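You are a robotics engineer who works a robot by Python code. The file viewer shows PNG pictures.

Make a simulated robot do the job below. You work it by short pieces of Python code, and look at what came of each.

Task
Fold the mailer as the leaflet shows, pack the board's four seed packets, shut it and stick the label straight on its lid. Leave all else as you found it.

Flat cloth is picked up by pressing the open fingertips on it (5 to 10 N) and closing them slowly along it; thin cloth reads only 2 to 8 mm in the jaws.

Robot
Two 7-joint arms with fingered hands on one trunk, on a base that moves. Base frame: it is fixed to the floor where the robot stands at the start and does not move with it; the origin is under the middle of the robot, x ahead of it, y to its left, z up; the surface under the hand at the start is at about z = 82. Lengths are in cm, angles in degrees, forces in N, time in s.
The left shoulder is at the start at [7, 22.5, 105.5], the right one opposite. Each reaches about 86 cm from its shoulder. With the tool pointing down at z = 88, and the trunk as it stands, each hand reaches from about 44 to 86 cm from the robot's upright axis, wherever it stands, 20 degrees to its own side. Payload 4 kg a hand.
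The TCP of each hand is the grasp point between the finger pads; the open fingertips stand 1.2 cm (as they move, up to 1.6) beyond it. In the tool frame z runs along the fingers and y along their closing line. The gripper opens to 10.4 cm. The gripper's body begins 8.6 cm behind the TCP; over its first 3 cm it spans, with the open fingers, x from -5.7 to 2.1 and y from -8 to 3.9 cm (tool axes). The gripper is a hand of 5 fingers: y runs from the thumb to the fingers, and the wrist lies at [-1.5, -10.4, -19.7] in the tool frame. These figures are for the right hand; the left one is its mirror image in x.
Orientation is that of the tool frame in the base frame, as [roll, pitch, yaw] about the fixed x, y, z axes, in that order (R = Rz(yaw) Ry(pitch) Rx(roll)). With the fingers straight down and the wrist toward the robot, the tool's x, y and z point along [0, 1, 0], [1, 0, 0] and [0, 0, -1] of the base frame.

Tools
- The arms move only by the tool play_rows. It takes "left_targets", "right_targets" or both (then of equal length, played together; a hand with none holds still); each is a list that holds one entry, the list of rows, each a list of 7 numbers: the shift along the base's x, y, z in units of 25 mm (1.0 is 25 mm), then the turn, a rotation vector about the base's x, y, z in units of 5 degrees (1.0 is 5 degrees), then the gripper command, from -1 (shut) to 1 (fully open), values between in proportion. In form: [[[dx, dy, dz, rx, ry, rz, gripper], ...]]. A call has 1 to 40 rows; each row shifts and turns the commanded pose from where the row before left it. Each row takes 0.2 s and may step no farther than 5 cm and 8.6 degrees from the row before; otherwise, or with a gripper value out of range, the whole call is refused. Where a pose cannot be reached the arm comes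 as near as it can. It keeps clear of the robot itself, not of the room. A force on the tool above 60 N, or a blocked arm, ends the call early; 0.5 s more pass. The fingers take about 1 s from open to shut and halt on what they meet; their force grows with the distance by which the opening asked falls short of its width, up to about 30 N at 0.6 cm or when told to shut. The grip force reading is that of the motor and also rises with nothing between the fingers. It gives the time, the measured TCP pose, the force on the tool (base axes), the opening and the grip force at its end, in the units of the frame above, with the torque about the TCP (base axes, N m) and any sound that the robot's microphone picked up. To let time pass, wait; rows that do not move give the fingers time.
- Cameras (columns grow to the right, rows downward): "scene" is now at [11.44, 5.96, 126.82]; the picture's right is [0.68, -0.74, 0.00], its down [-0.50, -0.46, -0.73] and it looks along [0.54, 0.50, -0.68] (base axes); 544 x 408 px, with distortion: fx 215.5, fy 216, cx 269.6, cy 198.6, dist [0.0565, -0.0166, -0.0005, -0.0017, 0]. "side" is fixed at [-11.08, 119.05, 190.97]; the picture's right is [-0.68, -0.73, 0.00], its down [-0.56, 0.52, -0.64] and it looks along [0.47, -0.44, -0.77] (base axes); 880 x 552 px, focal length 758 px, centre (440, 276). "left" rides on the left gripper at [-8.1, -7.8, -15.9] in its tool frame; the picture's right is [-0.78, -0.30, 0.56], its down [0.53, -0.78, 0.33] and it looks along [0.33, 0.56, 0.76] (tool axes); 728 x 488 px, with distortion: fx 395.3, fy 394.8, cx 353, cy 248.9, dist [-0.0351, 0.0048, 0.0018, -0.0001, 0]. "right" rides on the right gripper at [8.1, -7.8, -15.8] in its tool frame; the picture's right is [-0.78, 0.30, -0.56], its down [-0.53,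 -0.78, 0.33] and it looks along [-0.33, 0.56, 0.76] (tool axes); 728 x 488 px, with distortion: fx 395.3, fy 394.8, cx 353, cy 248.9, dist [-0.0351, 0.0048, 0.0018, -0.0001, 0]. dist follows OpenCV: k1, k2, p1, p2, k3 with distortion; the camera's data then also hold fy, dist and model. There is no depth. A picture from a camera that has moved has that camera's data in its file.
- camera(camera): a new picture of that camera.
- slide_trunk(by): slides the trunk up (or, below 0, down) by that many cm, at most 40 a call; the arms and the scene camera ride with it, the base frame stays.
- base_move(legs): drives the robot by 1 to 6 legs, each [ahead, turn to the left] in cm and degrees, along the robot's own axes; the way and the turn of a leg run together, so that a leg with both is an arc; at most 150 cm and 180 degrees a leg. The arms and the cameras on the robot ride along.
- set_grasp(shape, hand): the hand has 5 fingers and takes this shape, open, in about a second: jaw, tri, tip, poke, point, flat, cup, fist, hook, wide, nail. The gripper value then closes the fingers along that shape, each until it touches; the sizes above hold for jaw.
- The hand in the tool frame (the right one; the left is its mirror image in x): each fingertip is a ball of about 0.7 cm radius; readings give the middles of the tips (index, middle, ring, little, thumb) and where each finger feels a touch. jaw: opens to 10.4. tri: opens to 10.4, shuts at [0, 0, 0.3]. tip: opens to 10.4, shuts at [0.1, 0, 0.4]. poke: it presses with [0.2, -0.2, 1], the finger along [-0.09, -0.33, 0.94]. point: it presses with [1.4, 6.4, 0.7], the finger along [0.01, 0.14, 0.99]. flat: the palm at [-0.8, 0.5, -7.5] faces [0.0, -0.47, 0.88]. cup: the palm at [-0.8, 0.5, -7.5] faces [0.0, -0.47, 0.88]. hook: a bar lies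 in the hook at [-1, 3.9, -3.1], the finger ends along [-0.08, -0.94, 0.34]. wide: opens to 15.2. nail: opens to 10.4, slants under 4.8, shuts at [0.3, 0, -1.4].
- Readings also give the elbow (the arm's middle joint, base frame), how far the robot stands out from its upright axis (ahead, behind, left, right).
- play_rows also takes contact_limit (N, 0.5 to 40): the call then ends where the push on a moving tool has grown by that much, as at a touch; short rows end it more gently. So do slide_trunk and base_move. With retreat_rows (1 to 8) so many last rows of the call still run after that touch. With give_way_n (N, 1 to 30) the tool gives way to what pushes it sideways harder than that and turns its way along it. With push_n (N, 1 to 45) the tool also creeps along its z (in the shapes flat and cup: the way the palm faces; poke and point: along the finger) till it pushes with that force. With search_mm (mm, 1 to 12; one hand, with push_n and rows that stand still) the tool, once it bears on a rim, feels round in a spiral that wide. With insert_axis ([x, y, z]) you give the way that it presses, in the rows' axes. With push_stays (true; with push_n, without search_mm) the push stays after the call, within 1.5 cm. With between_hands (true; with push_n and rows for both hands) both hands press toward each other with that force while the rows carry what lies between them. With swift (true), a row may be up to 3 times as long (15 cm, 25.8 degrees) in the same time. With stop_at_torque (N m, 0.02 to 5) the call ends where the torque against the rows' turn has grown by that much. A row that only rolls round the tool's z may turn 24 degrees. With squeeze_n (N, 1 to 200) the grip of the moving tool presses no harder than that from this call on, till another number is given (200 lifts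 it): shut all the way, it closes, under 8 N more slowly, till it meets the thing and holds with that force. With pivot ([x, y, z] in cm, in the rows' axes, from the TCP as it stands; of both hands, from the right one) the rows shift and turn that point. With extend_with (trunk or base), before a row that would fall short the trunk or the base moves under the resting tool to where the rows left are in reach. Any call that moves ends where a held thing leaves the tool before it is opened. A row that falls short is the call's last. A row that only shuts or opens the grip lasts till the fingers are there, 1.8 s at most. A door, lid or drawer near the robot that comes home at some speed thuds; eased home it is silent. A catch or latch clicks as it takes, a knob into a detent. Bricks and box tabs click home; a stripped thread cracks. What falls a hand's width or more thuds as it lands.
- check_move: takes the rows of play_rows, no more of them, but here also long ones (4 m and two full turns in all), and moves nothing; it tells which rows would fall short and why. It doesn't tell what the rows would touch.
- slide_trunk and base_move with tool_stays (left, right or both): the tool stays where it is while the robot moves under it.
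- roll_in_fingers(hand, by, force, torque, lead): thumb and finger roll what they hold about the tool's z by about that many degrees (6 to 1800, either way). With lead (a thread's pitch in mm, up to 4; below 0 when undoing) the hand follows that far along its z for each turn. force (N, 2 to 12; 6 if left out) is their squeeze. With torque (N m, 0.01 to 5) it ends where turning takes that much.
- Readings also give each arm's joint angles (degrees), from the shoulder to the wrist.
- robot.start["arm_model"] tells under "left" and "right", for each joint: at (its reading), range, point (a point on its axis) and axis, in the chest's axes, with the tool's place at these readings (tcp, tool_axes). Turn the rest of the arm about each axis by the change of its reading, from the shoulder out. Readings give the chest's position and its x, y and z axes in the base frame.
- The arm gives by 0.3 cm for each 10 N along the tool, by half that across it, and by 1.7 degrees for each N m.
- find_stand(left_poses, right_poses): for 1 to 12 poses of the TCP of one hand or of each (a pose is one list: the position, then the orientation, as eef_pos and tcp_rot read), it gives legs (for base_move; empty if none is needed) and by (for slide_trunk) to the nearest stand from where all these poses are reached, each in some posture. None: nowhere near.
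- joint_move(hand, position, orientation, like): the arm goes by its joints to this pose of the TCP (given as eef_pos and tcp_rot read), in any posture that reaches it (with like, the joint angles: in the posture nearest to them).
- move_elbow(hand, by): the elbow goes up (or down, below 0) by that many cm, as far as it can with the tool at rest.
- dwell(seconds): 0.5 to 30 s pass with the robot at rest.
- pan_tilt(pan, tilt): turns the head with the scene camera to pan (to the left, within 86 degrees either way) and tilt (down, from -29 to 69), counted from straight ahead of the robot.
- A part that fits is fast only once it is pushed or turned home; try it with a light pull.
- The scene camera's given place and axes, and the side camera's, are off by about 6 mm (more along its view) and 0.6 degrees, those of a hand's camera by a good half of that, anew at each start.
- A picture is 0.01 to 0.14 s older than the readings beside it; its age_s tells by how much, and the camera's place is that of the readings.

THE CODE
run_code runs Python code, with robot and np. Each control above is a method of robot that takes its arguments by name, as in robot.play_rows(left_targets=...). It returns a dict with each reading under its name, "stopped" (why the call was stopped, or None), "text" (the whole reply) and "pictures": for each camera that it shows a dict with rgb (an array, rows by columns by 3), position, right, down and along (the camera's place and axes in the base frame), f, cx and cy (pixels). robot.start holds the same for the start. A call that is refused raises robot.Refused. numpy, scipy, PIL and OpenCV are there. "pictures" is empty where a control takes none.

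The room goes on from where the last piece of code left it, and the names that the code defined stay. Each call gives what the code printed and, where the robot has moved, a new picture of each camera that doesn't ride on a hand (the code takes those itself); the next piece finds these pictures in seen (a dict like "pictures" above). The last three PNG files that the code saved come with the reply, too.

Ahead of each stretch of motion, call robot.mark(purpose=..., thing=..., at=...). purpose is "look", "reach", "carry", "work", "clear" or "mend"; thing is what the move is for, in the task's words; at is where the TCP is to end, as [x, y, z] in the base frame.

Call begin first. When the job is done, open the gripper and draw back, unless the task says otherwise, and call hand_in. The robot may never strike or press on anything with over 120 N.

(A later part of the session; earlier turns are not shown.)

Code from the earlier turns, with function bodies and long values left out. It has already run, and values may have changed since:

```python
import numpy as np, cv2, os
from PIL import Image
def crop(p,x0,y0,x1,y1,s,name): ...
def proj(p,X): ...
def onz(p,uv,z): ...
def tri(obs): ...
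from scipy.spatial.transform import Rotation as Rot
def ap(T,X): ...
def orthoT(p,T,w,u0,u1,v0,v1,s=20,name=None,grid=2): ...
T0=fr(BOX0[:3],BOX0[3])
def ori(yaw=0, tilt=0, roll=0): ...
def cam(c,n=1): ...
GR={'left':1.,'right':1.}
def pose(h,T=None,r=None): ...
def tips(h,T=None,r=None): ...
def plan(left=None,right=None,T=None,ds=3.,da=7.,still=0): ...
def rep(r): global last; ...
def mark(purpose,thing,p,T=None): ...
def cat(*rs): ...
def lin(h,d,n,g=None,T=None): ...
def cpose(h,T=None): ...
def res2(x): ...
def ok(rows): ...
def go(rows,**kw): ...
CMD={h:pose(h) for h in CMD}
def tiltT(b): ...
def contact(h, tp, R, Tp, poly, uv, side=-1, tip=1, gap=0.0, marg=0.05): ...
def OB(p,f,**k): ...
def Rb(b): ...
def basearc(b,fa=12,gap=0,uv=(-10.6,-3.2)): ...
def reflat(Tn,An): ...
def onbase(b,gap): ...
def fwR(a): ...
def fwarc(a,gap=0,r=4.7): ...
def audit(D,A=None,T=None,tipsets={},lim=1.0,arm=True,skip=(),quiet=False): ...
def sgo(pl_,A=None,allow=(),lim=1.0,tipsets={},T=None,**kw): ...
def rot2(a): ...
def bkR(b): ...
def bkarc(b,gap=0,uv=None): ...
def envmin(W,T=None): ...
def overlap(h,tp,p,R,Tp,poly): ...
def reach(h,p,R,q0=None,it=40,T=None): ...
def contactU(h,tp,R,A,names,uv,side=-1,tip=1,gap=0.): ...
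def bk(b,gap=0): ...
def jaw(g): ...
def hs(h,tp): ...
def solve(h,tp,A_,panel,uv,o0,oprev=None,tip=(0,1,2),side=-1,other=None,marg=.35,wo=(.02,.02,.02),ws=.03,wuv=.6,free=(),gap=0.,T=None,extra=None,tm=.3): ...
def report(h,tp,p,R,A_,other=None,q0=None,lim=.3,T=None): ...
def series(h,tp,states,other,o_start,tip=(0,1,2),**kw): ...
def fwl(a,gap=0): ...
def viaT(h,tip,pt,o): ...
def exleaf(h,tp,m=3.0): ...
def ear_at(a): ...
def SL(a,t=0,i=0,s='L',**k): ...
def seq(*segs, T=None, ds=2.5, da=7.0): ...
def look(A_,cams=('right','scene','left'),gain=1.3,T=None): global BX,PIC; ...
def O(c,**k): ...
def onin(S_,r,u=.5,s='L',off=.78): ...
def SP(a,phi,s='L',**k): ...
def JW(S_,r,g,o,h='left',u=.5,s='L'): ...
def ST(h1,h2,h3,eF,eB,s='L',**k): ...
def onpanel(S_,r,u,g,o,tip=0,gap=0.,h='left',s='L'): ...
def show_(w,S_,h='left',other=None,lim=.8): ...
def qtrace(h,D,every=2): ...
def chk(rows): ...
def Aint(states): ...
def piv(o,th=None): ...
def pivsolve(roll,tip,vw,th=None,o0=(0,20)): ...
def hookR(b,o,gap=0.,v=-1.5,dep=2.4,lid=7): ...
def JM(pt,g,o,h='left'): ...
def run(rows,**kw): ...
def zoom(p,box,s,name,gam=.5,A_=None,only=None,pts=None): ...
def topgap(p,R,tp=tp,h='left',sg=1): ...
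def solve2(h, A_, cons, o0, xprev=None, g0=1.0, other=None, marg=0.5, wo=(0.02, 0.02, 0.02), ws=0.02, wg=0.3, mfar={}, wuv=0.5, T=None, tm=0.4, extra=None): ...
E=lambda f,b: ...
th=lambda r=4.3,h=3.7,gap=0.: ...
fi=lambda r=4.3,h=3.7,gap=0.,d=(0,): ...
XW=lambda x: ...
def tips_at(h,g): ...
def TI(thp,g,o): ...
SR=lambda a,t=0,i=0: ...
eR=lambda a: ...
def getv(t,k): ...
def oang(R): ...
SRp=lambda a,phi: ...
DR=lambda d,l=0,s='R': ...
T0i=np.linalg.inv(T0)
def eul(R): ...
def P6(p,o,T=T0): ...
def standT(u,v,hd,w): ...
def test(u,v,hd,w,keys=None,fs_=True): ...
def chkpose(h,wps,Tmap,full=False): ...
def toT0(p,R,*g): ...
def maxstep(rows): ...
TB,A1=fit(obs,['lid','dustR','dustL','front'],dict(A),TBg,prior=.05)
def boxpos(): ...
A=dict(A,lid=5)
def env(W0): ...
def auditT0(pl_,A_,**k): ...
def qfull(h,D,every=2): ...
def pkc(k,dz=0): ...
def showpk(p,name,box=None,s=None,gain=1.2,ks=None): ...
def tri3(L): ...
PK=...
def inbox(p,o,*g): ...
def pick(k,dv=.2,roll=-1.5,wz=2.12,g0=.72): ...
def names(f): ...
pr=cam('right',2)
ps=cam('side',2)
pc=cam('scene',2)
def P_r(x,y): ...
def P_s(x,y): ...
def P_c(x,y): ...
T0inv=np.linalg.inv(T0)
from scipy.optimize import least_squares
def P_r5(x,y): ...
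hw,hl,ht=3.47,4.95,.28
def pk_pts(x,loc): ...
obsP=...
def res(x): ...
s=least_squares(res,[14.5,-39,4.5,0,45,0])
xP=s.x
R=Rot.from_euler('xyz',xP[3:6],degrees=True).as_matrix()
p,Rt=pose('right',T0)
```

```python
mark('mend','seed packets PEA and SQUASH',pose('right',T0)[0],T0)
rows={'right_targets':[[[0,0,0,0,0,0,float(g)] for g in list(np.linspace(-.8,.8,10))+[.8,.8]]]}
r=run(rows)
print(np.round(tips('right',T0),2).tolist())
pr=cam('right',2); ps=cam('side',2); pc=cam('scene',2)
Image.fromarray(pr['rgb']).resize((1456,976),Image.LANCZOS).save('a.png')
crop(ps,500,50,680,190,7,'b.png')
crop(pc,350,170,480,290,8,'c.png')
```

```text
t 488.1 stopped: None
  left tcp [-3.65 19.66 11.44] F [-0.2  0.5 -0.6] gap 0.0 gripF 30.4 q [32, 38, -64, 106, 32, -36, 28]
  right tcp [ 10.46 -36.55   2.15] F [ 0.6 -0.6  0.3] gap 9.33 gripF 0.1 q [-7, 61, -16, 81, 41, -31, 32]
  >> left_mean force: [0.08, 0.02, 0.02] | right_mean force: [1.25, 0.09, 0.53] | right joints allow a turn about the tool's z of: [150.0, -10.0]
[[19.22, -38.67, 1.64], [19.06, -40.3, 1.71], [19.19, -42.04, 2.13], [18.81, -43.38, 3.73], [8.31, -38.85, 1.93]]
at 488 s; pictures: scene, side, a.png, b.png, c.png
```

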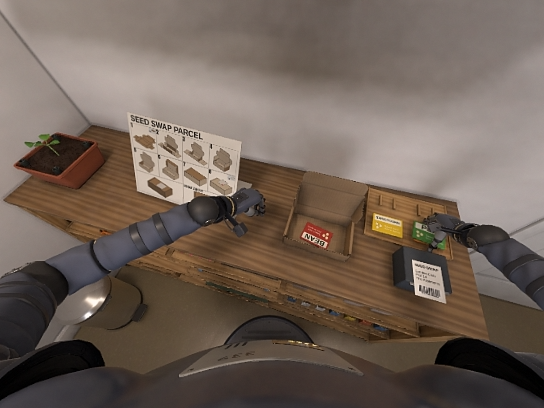

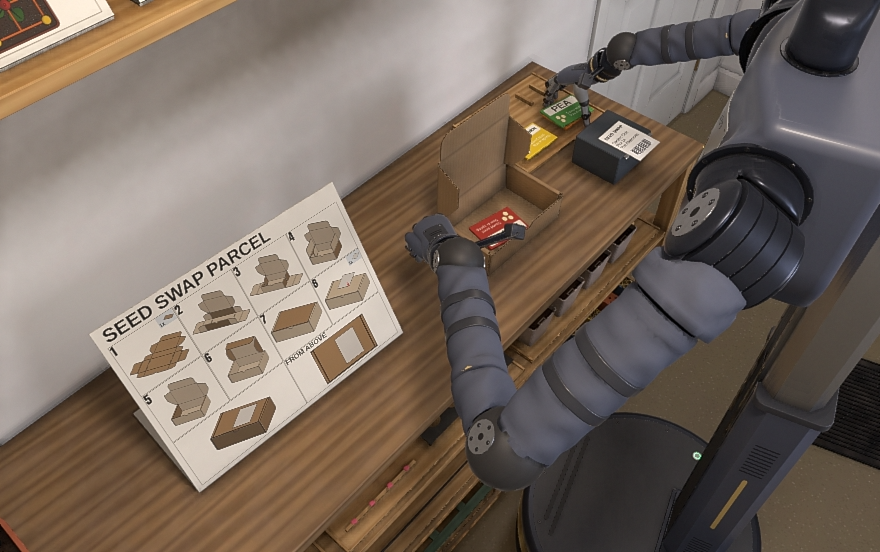

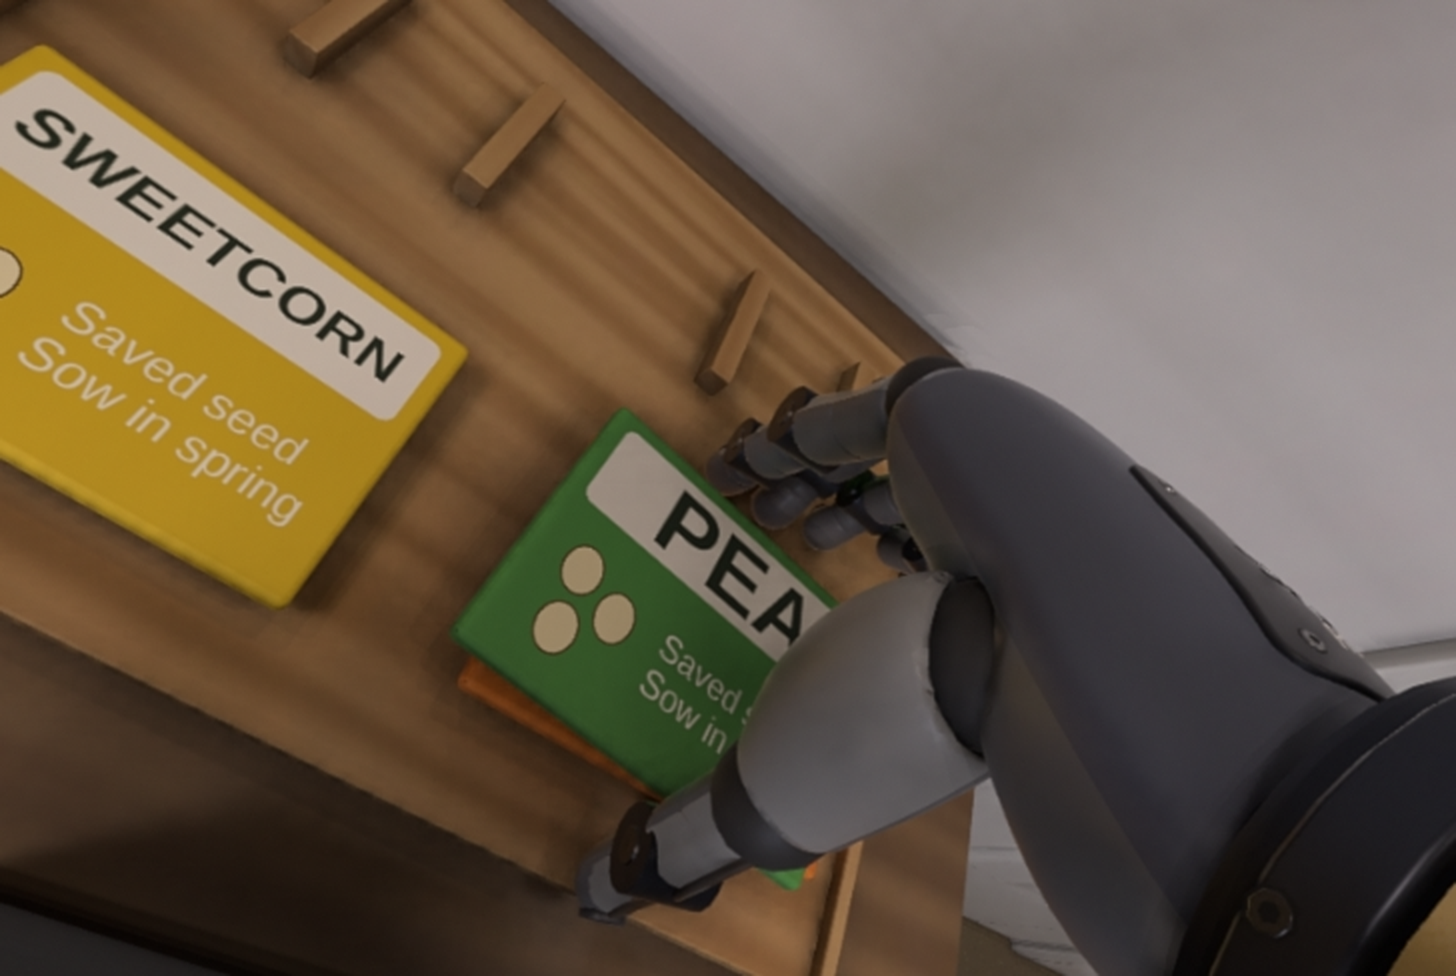

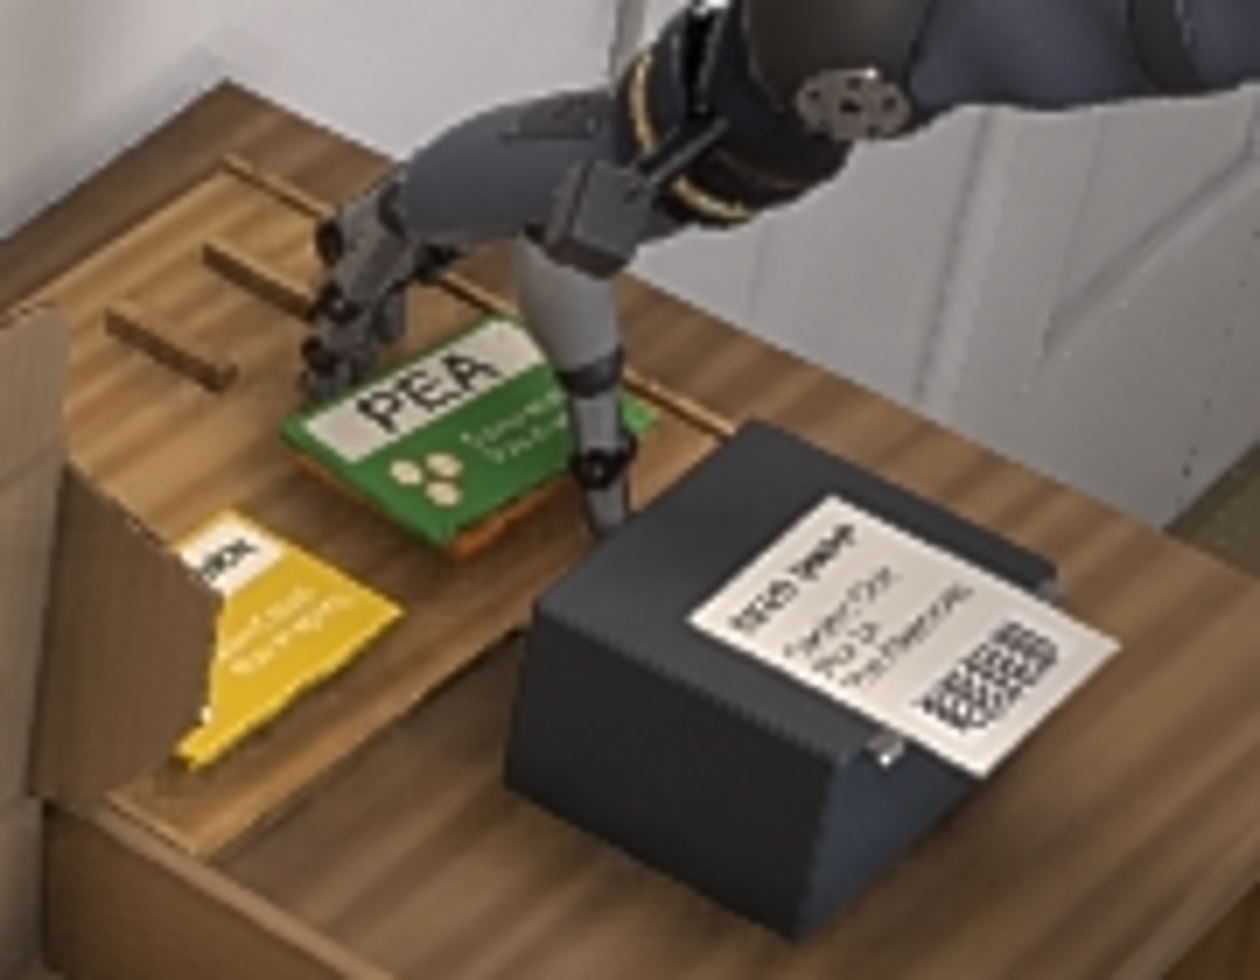

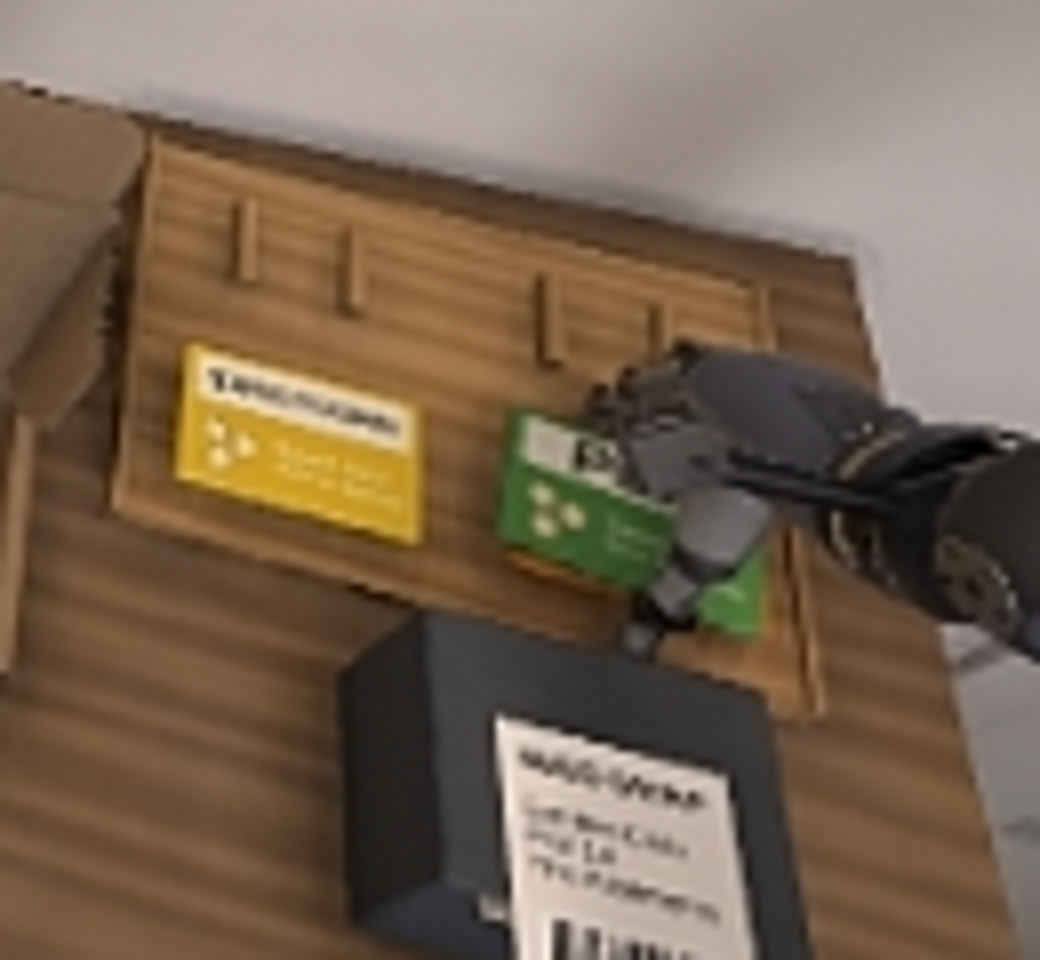

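```python
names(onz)
def onw(pp,w):
    p,uv=pp
    return np.round(ap(T0i,onz(p,uv,82.13+w)),2)
for nm,pp,w in [('pea NL',P_r(452,630),2.45),('pea FL',P_r(622,407),2.45),('pea NR',P_r(800,885),2.45),('pea far edge',P_r(836,603),2.45),('pea near edge',P_r(660,790),2.45),
                ('sq NL',P_r(459,680),1.9),('sq near edge',P_r(640,788),1.9),('sq NR',P_r(815,875),1.9),('corn FR',P_r(467,354),1.9),('corn NR',P_r(285,600),1.9),('corn FL',P_r(45,44),1.9)]:
    print(nm,onw(pp,w))
for nm,obs in [('pea NL',[P_r(452,630),P_s(440,540),P_c(497,538)]),('pea FL',[P_r(622,407),P_s(280,428),P_c(510,405)]),('pea NR',[P_r(800,885),P_s(660,412),P_c(758,632)])]:
    print(nm,tri3(obs) if False else np.round(ap(T0i,tri(obs)[0]),2),tri(obs)[1])
orthoT(pr,T0,2.2,6,22,-48,-20,s=40,name='a.png',grid=1)
print(last['text'])
```

```text
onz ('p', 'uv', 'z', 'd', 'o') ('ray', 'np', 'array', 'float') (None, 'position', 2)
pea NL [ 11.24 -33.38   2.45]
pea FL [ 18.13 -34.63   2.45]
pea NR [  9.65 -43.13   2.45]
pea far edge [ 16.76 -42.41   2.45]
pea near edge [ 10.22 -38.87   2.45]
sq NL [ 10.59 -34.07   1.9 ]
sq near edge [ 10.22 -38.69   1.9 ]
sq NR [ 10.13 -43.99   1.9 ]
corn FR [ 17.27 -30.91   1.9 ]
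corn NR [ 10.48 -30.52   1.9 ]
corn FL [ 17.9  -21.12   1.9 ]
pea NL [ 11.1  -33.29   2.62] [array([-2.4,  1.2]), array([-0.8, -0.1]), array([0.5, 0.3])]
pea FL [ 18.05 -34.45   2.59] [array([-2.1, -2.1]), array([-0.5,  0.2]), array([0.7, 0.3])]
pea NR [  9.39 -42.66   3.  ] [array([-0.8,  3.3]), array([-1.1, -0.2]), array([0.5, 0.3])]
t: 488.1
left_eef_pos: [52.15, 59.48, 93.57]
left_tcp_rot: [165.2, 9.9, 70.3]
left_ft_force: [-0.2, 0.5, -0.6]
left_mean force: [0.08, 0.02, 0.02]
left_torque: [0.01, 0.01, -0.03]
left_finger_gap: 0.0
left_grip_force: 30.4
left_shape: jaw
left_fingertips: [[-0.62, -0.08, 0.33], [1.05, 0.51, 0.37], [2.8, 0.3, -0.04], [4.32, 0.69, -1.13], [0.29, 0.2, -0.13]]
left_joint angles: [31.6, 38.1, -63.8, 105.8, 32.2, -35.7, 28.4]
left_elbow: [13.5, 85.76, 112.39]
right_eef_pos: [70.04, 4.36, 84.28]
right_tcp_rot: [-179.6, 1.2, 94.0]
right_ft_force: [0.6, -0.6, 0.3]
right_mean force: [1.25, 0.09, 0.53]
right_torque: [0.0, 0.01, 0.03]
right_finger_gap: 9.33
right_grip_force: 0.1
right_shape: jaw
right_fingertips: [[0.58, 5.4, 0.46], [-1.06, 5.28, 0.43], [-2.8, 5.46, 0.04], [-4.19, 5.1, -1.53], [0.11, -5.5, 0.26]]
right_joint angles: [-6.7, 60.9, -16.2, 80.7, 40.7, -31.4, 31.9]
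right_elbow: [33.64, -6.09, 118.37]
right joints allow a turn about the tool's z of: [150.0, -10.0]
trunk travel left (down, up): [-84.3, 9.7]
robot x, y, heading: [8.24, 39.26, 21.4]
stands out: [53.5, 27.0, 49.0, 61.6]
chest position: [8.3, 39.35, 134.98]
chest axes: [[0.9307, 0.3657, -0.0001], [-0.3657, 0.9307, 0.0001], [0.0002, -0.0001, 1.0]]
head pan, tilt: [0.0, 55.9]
at 488 s; pictures: a.png
```

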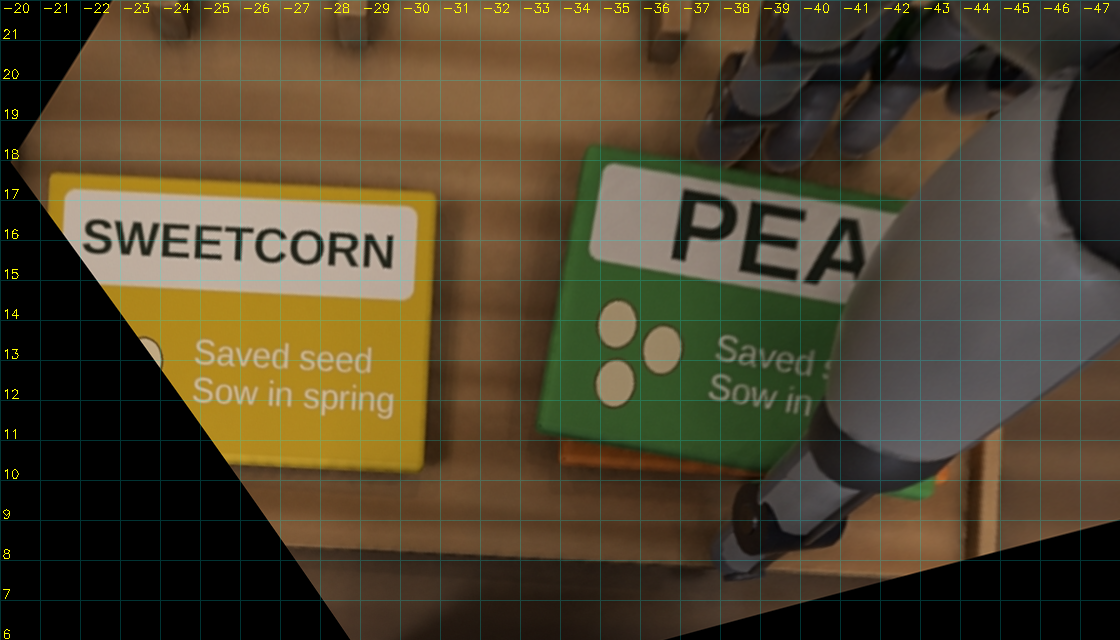

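```python
PK.pop('PEA',None); PK['SQUASH']=(np.array([13.83,-39.2,1.9]),-2.7); PK['CORN']=(np.array([14.2,-25.8,1.9]),-3.5)
R=ori(-3.5,1.2,-1.5); p=np.array([13.83,-39.05,2.05])
print([np.round(p+R@np.array(t),2).tolist() for t in ([.65,4.1,.42],[-1.06,4.1,.42],[.1,-4.1,.3])])
mark('reach','seed packets SQUASH and PEA',p,T0)
rows,D=seq(dict(right=[(p,R,.55)],n=2),T=T0)
rows=cat(rows,lin('right',(0,0,0),1,g=.45))
print(rows)
r=run(rows)
print(np.round(tips('right',T0),2).tolist())
r=run(lin('right',(0,0,0),4,g=-1),squeeze_n=8)
print(np.round(tips('right',T0),2).tolist())
pr=cam('right',2); ps=cam('side',2)
Image.fromarray(pr['rgb']).resize((1456,976),Image.LANCZOS).save('a.png')
crop(ps,500,50,680,190,7,'b.png')
```

```text
[[17.97, -38.66, 1.7], [17.87, -40.37, 1.74], [9.75, -38.71, 1.66]]
{'right_targets': [[[0.004580659567818657, 0.000463845928592832, -0.013999999999998635, 0.00571149227630488, -0.11982611980437549, -0.14685328668932773, 0.675], [0.004580659567812973, 0.000463845928592832, -0.01400000000000432, 0.00571149227630488, -0.11982611980437552, -0.14685328668932646, 0.55], [0.0, 0.0, 0.0, 0, 0, 0, 0.45]]]}
t 489.8 stopped: None
  left tcp [-3.65 19.65 11.44] F [ 0.9 -0.2  0. ] gap 0.0 gripF 30.1 q [32, 38, -64, 106, 32, -36, 28]
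  right tcp [ 10.4  -36.54   2.15] F [-0.5  0.5  0.9] gap 7.74 gripF 0.0 q [-8, 60, -15, 81, 37, -32, 35]
  >> right joints allow a turn about the tool's z of: [150.0, -10.0]
[[18.29, -38.76, 1.69], [18.15, -40.44, 1.8], [18.15, -42.19, 2.21], [18.24, -43.49, 3.7], [9.08, -38.91, 1.82]]
t 491.3 stopped: None
  left tcp [-3.64 19.65 11.44] F [0.  0.4 0.1] gap 0.0 gripF 29.4 q [32, 38, -64, 106, 32, -36, 28]
  right tcp [ 10.4  -36.55   2.14] F [-0.8 -0.4  0.6] gap 6.73 gripF 8.1 q [-8, 60, -15, 81, 37, -32, 35]
  >> left_mean force: [0.06, 0.04, -0.24] | right_mean force: [0.04, -0.1, 0.02] | right_touch: [[0.64, 3.61, 0.24], [-1.04, 3.52, 0.42], [-2.65, 3.54, -0.04], -, [-0.02, -3.67, 0.17]] | right joints allow a turn about the tool's z of: [150.0, -10.0]
[[17.79, -38.73, 1.71], [17.77, -40.43, 1.75], [17.66, -42.12, 2.26], [17.38, -43.59, 3.51], [9.64, -38.87, 1.79]]
at 491 s; pictures: scene, side, a.png, b.png
```

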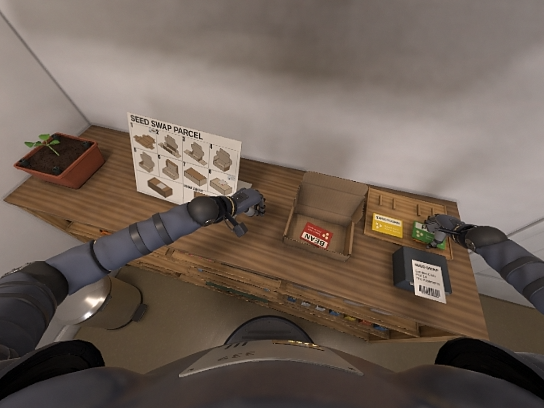

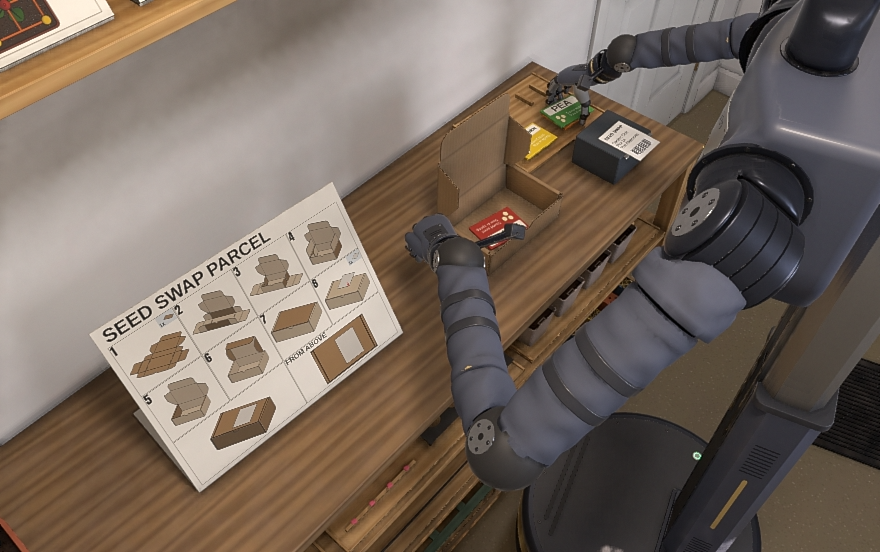

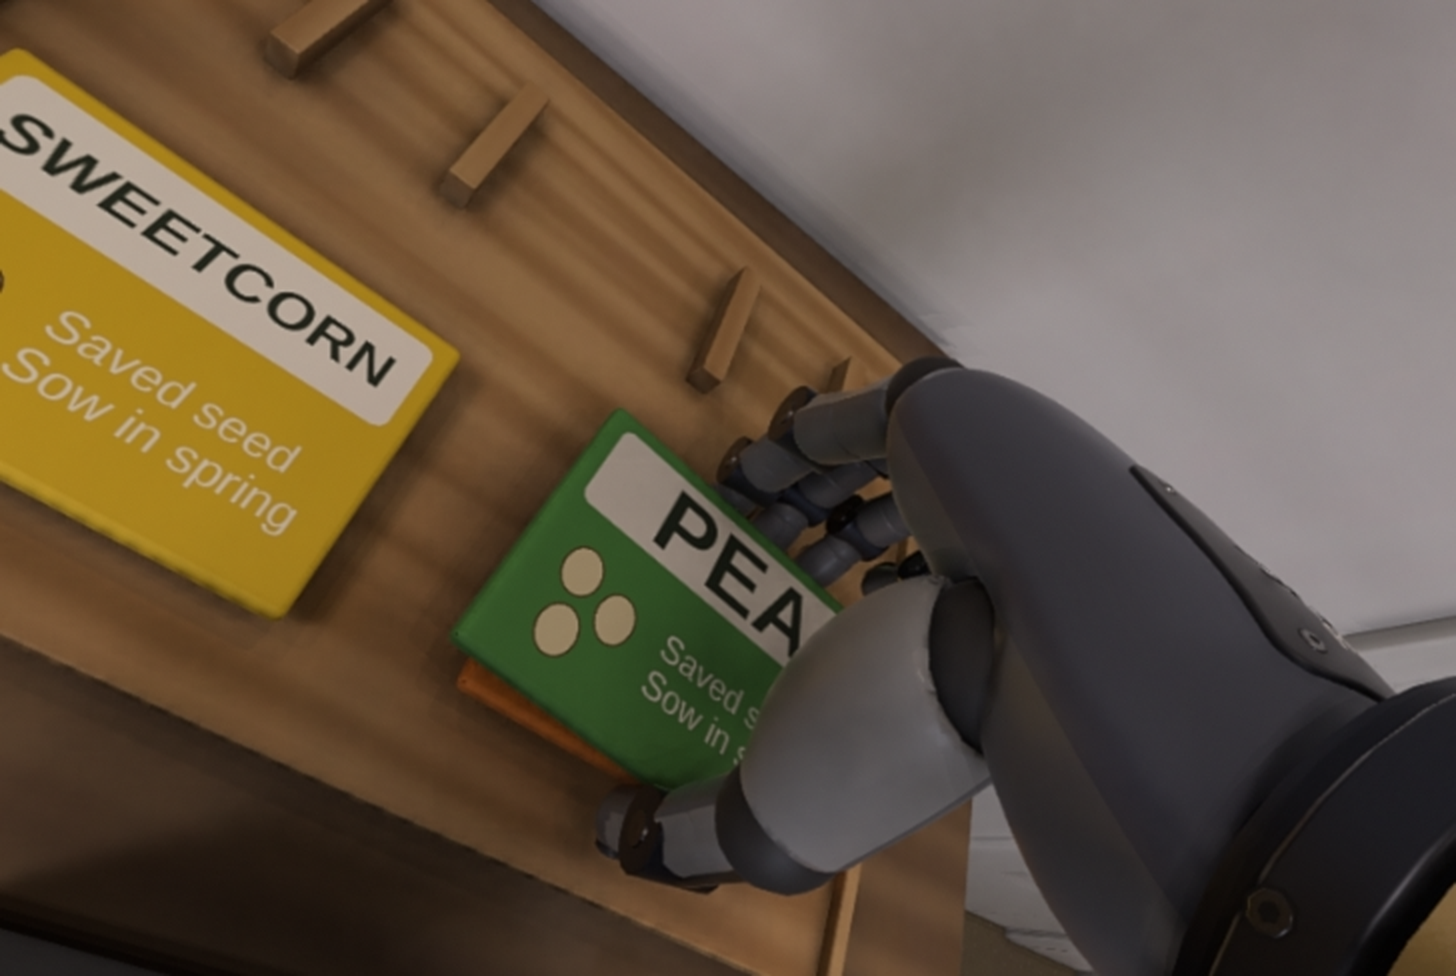

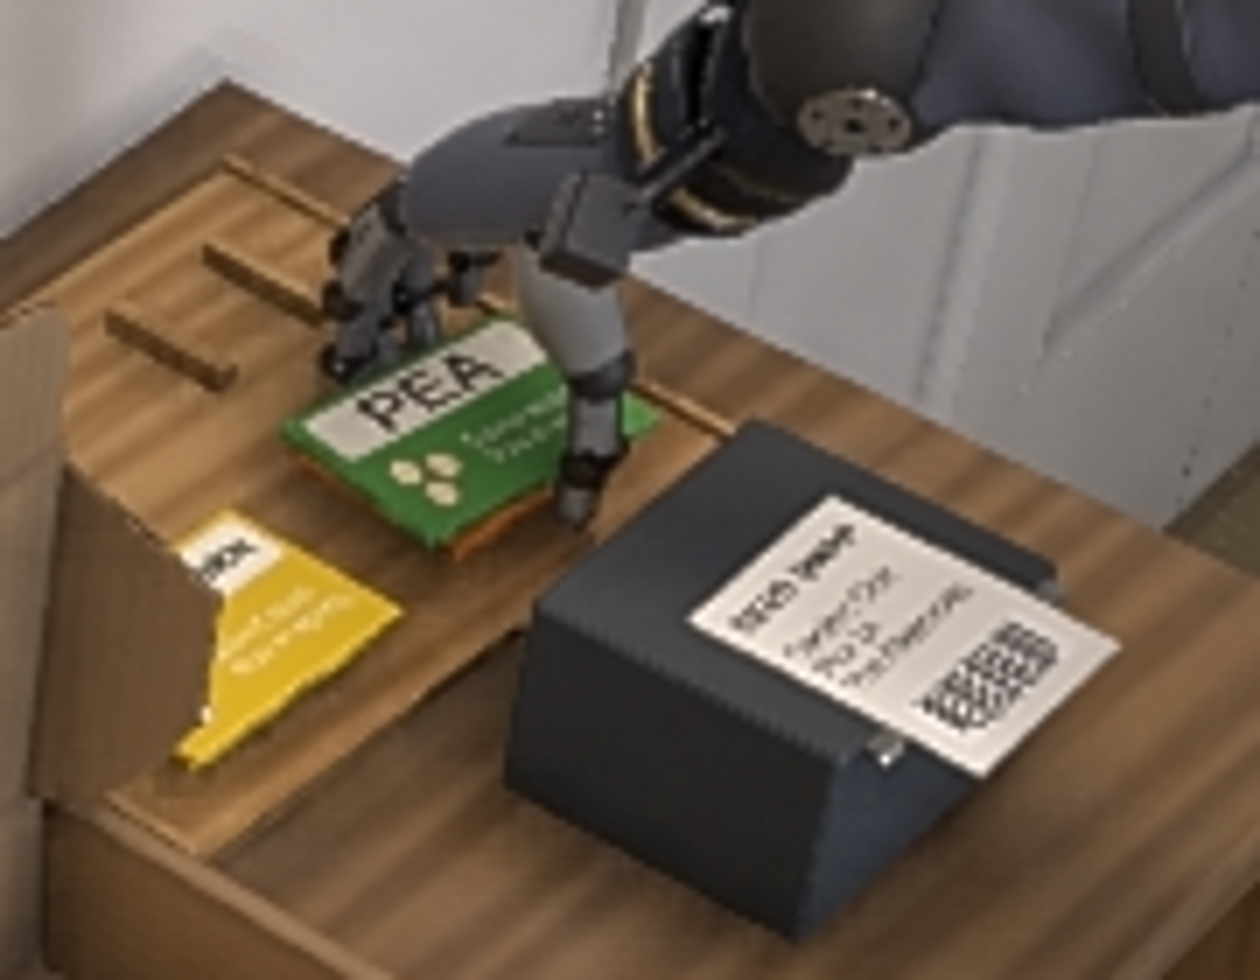

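```python
p,R=cpose('right',T0)
mark('carry','seed packets SQUASH and PEA',ap(T0i@TB,np.array([-.3,0,2.3])),T0)
rows,D=plan(right=[(p+np.array([0,0,1.0]),R),(p+np.array([-.2,.3,3.4]),R)],T=T0,ds=1.0)
r=go(rows)
print(np.round(tips('right',T0),2).tolist())
pr=cam('right',2); ps=cam('side',2)
Image.fromarray(pr['rgb']).resize((1456,976),Image.LANCZOS).save('a.png')
crop(ps,500,50,680,190,7,'b.png')
```

```text
t 492.6 stopped: None
  left tcp [-3.65 19.66 11.45] F [-0.1 -0.7 -0.3] gap 0.0 gripF 30.1 q [32, 38, -64, 106, 32, -36, 28]
  right tcp [ 10.31 -36.18   5.45] F [-1.4 -0.9 -0.7] gap 6.67 gripF 7.6 q [-11, 65, -12, 88, 38, -35, 40]
  >> right_touch: [[0.62, 3.49, 0.36], [-1.12, 3.49, 0.34], [-2.77, 3.37, -0.01], -, [0.08, -3.68, 0.32]] | right joints allow a turn about the tool's z of: [170.0, -10.0]
[[17.75, -38.27, 5.13], [17.55, -40.03, 5.06], [17.45, -41.69, 5.44], [17.02, -43.06, 6.76], [9.41, -38.51, 5.1]]
at 493 s; pictures: scene, side, a.png, b.png
```

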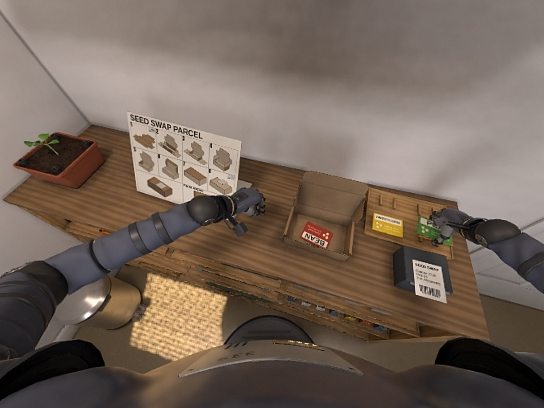

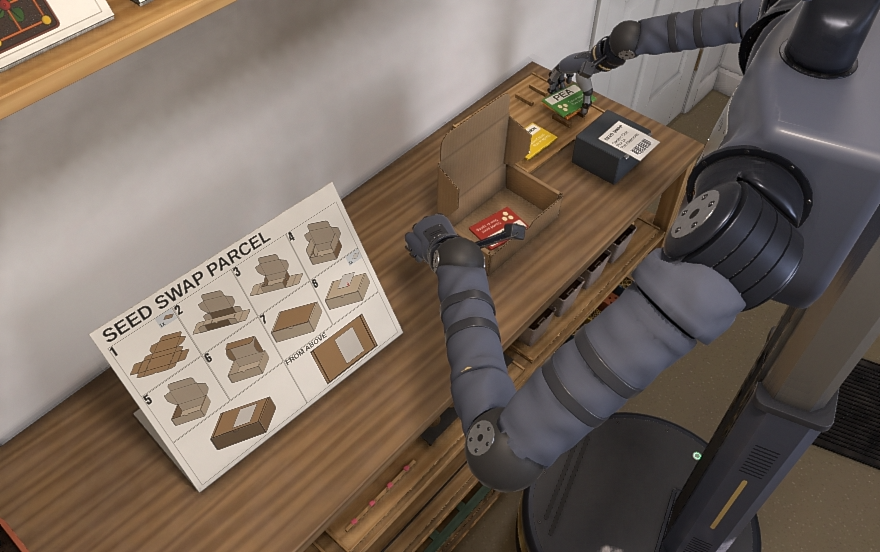

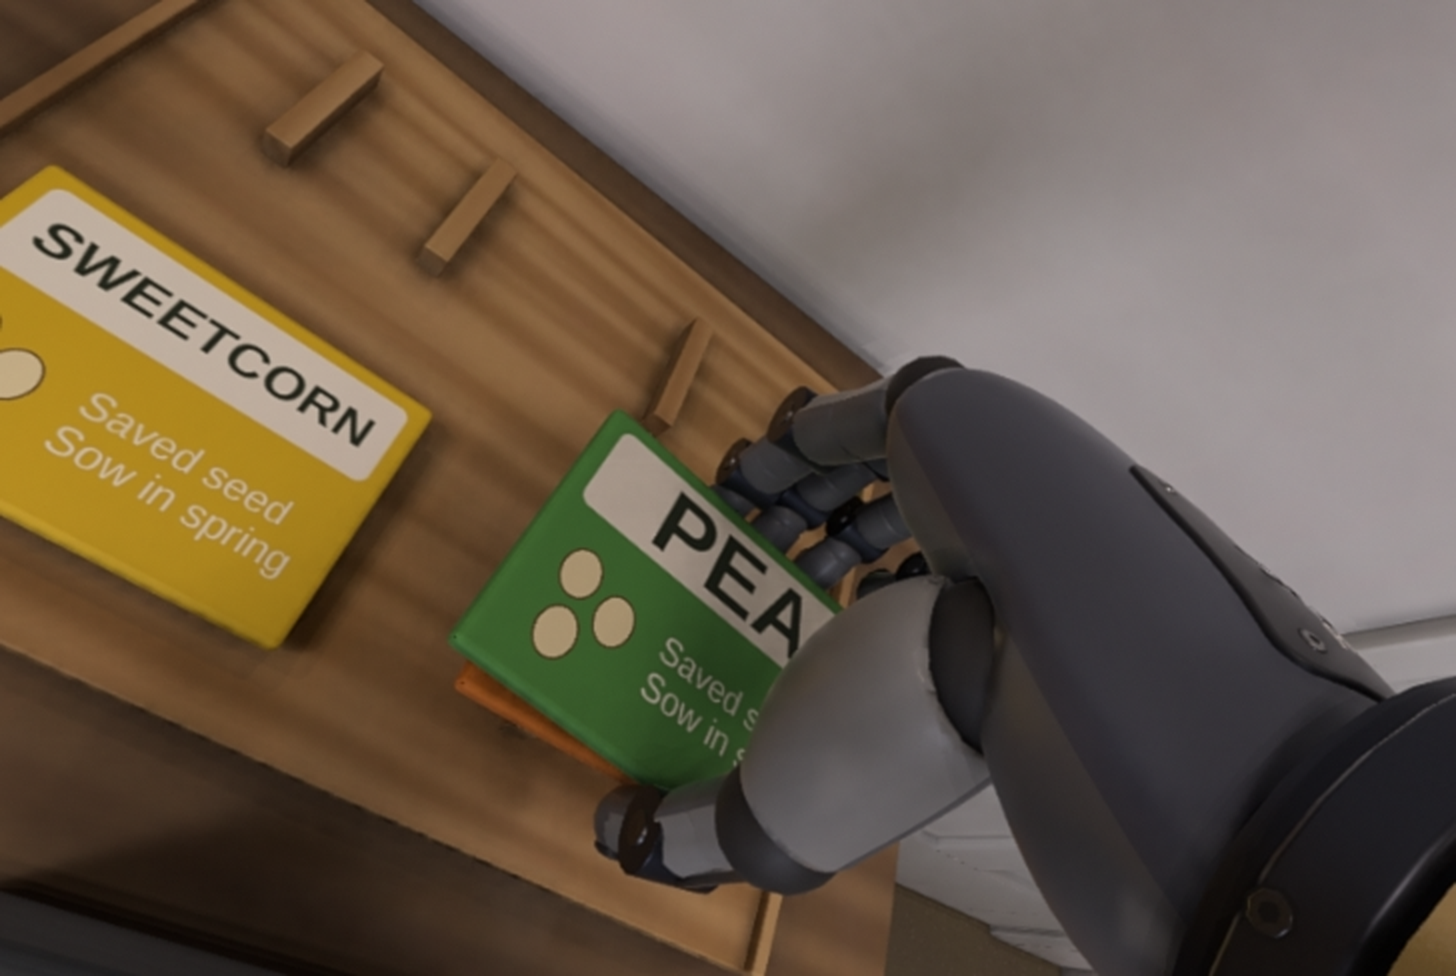

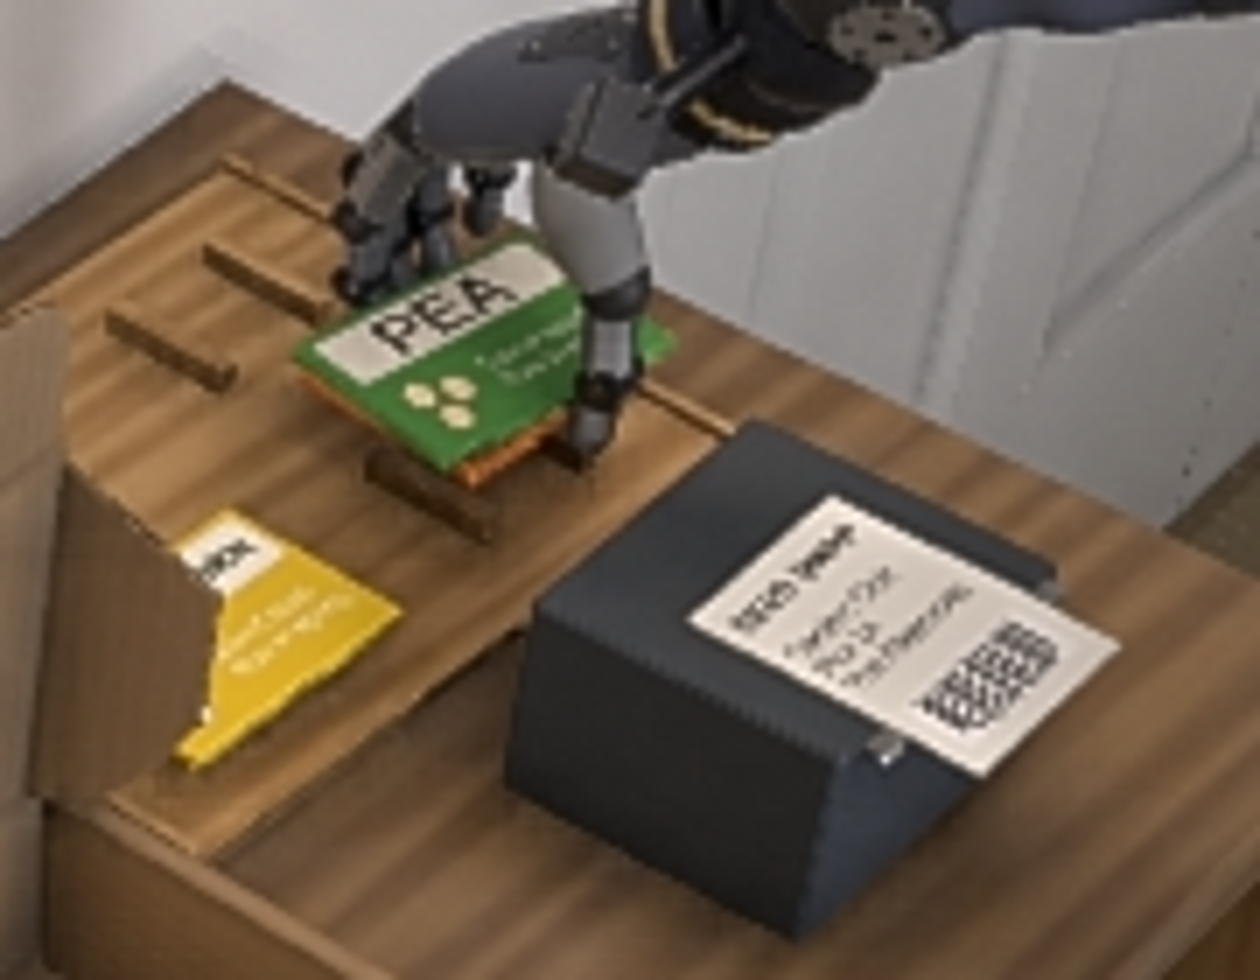

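```python
PK.pop('SQUASH',None)
win=[((12.6,-37,8.8),ori(-1,1,-1.5)),((7.5,-31.8,11.5),ori(5,0,-1)),((-.5,-25.5,11.5),ori(12,-2,0)),((-3.4,-19,10.3),ori(14,-3,0)),((-3.2,-9,9.9),ori(12,-3,0)),((-.3,-4.5,9.8),ori(6,-2,0)),inbox((-1.0,0,8.2),(2,0,-1.5)),inbox((-.7,0.1,5),(2,1,-1.5))]
pl=plan(right=win,T=T0,ds=2.3,da=4)
pl2=None
rows,D=pl
bad=audit(D,A,lim=1.2)
print(len(rows['right_targets'][0]),chk(rows)); print(qtrace('right',D,3))
```

```text
rows 23 {'right front': (0.74, 'thumb', 23)}
23 every row is in reach
[[-12, -12, 36, -35, 41], [-24, -4, 35, -37, 49], [-39, 7, 30, -41, 53], [-44, 10, 26, -46, 50], [-33, -4, 18, -55, 51], [-18, -20, 10, -68, 51], [-6, -30, 2, -79, 51], [4, -35, -6, -84, 54]]
at 493 s; pictures: scene, side
```

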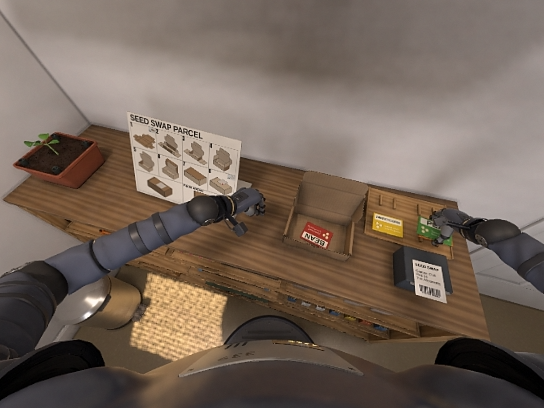

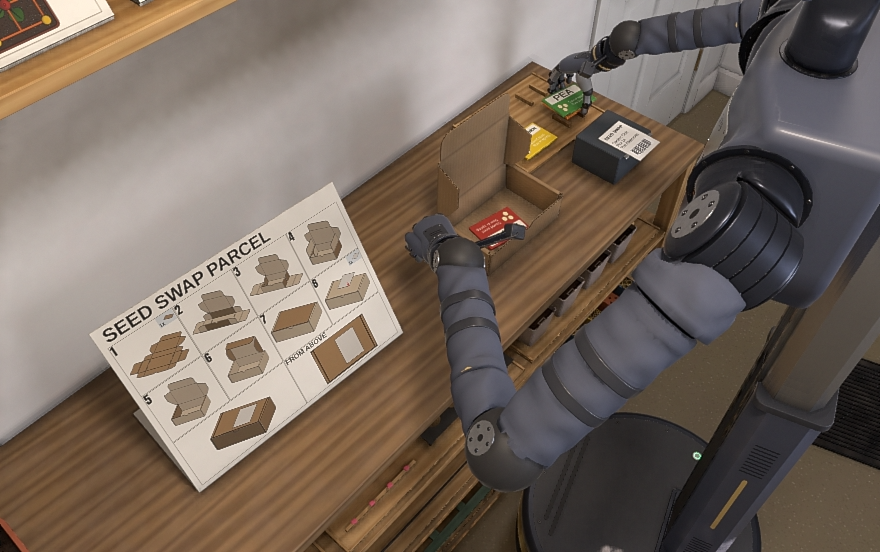

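```python
win=[((12.6,-37,8.8),ori(-1,1,-1.5)),((7.5,-31.8,11.5),ori(5,0,-1)),((-.5,-25.5,11.5),ori(12,-2,0)),((-3.4,-19,10.3),ori(14,-3,0)),((-3.2,-9,9.9),ori(12,-3,0)),((-.3,-4.5,9.8),ori(6,-2,0)),inbox((-.9,0,8.2),(2,0,-1.5)),inbox((-.45,0.1,5),(2,0,-1.5))]
rows,D=seq(dict(right=win,ds=2.3,da=4),dict(right=[inbox((-.35,0.1,1.9),(2,0,-1.5))],ds=1.1),T=T0)
bad=audit(D,A,lim=1.2)
r=go(rows)
print(np.round(tips('right',TB),2).tolist())
look(A)
```

```text
rows 26 {'right front': (0.66, 'thumb', 26), 'right lid': (0.93, 'middle', 25), 'right back': (0.82, 'middle', 26), 'right table': (0.94, 'middle', 26), 'right base': (0.78, 'middle', 26)}
t 498.1 stopped: None
  left tcp [-3.64 19.67 11.44] F [ 0.4 -0.9 -0.7] gap 0.0 gripF 30.1 q [32, 38, -64, 106, 32, -36, 28]
  right tcp [-0.39 -0.15  1.88] F [-0.6  0.1 -0.5] gap 6.67 gripF 8.3 q [3, 22, -35, 104, -10, -73, 56]
  >> right_touch: [[0.6, 3.49, 0.31], [-1.08, 3.36, 0.43], [-2.77, 3.39, 0.01], -, [0.0, -3.74, 0.29]] | right joints allow a turn about the tool's z of: [70.0, -240.0]
[[3.62, 0.73, 1.46], [3.6, -1.05, 1.39], [3.67, -2.71, 1.76], [3.42, -4.12, 3.08], [-4.65, -0.35, 1.64]]
{'right': ((0, 0, 728, 488), 1.786), 'scene': ((267, 154, 384, 276), 6), 'left': ((280, 0, 728, 351), 2.902)}
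at 498 s; pictures: scene, side, a.png, b.png, c.png
```

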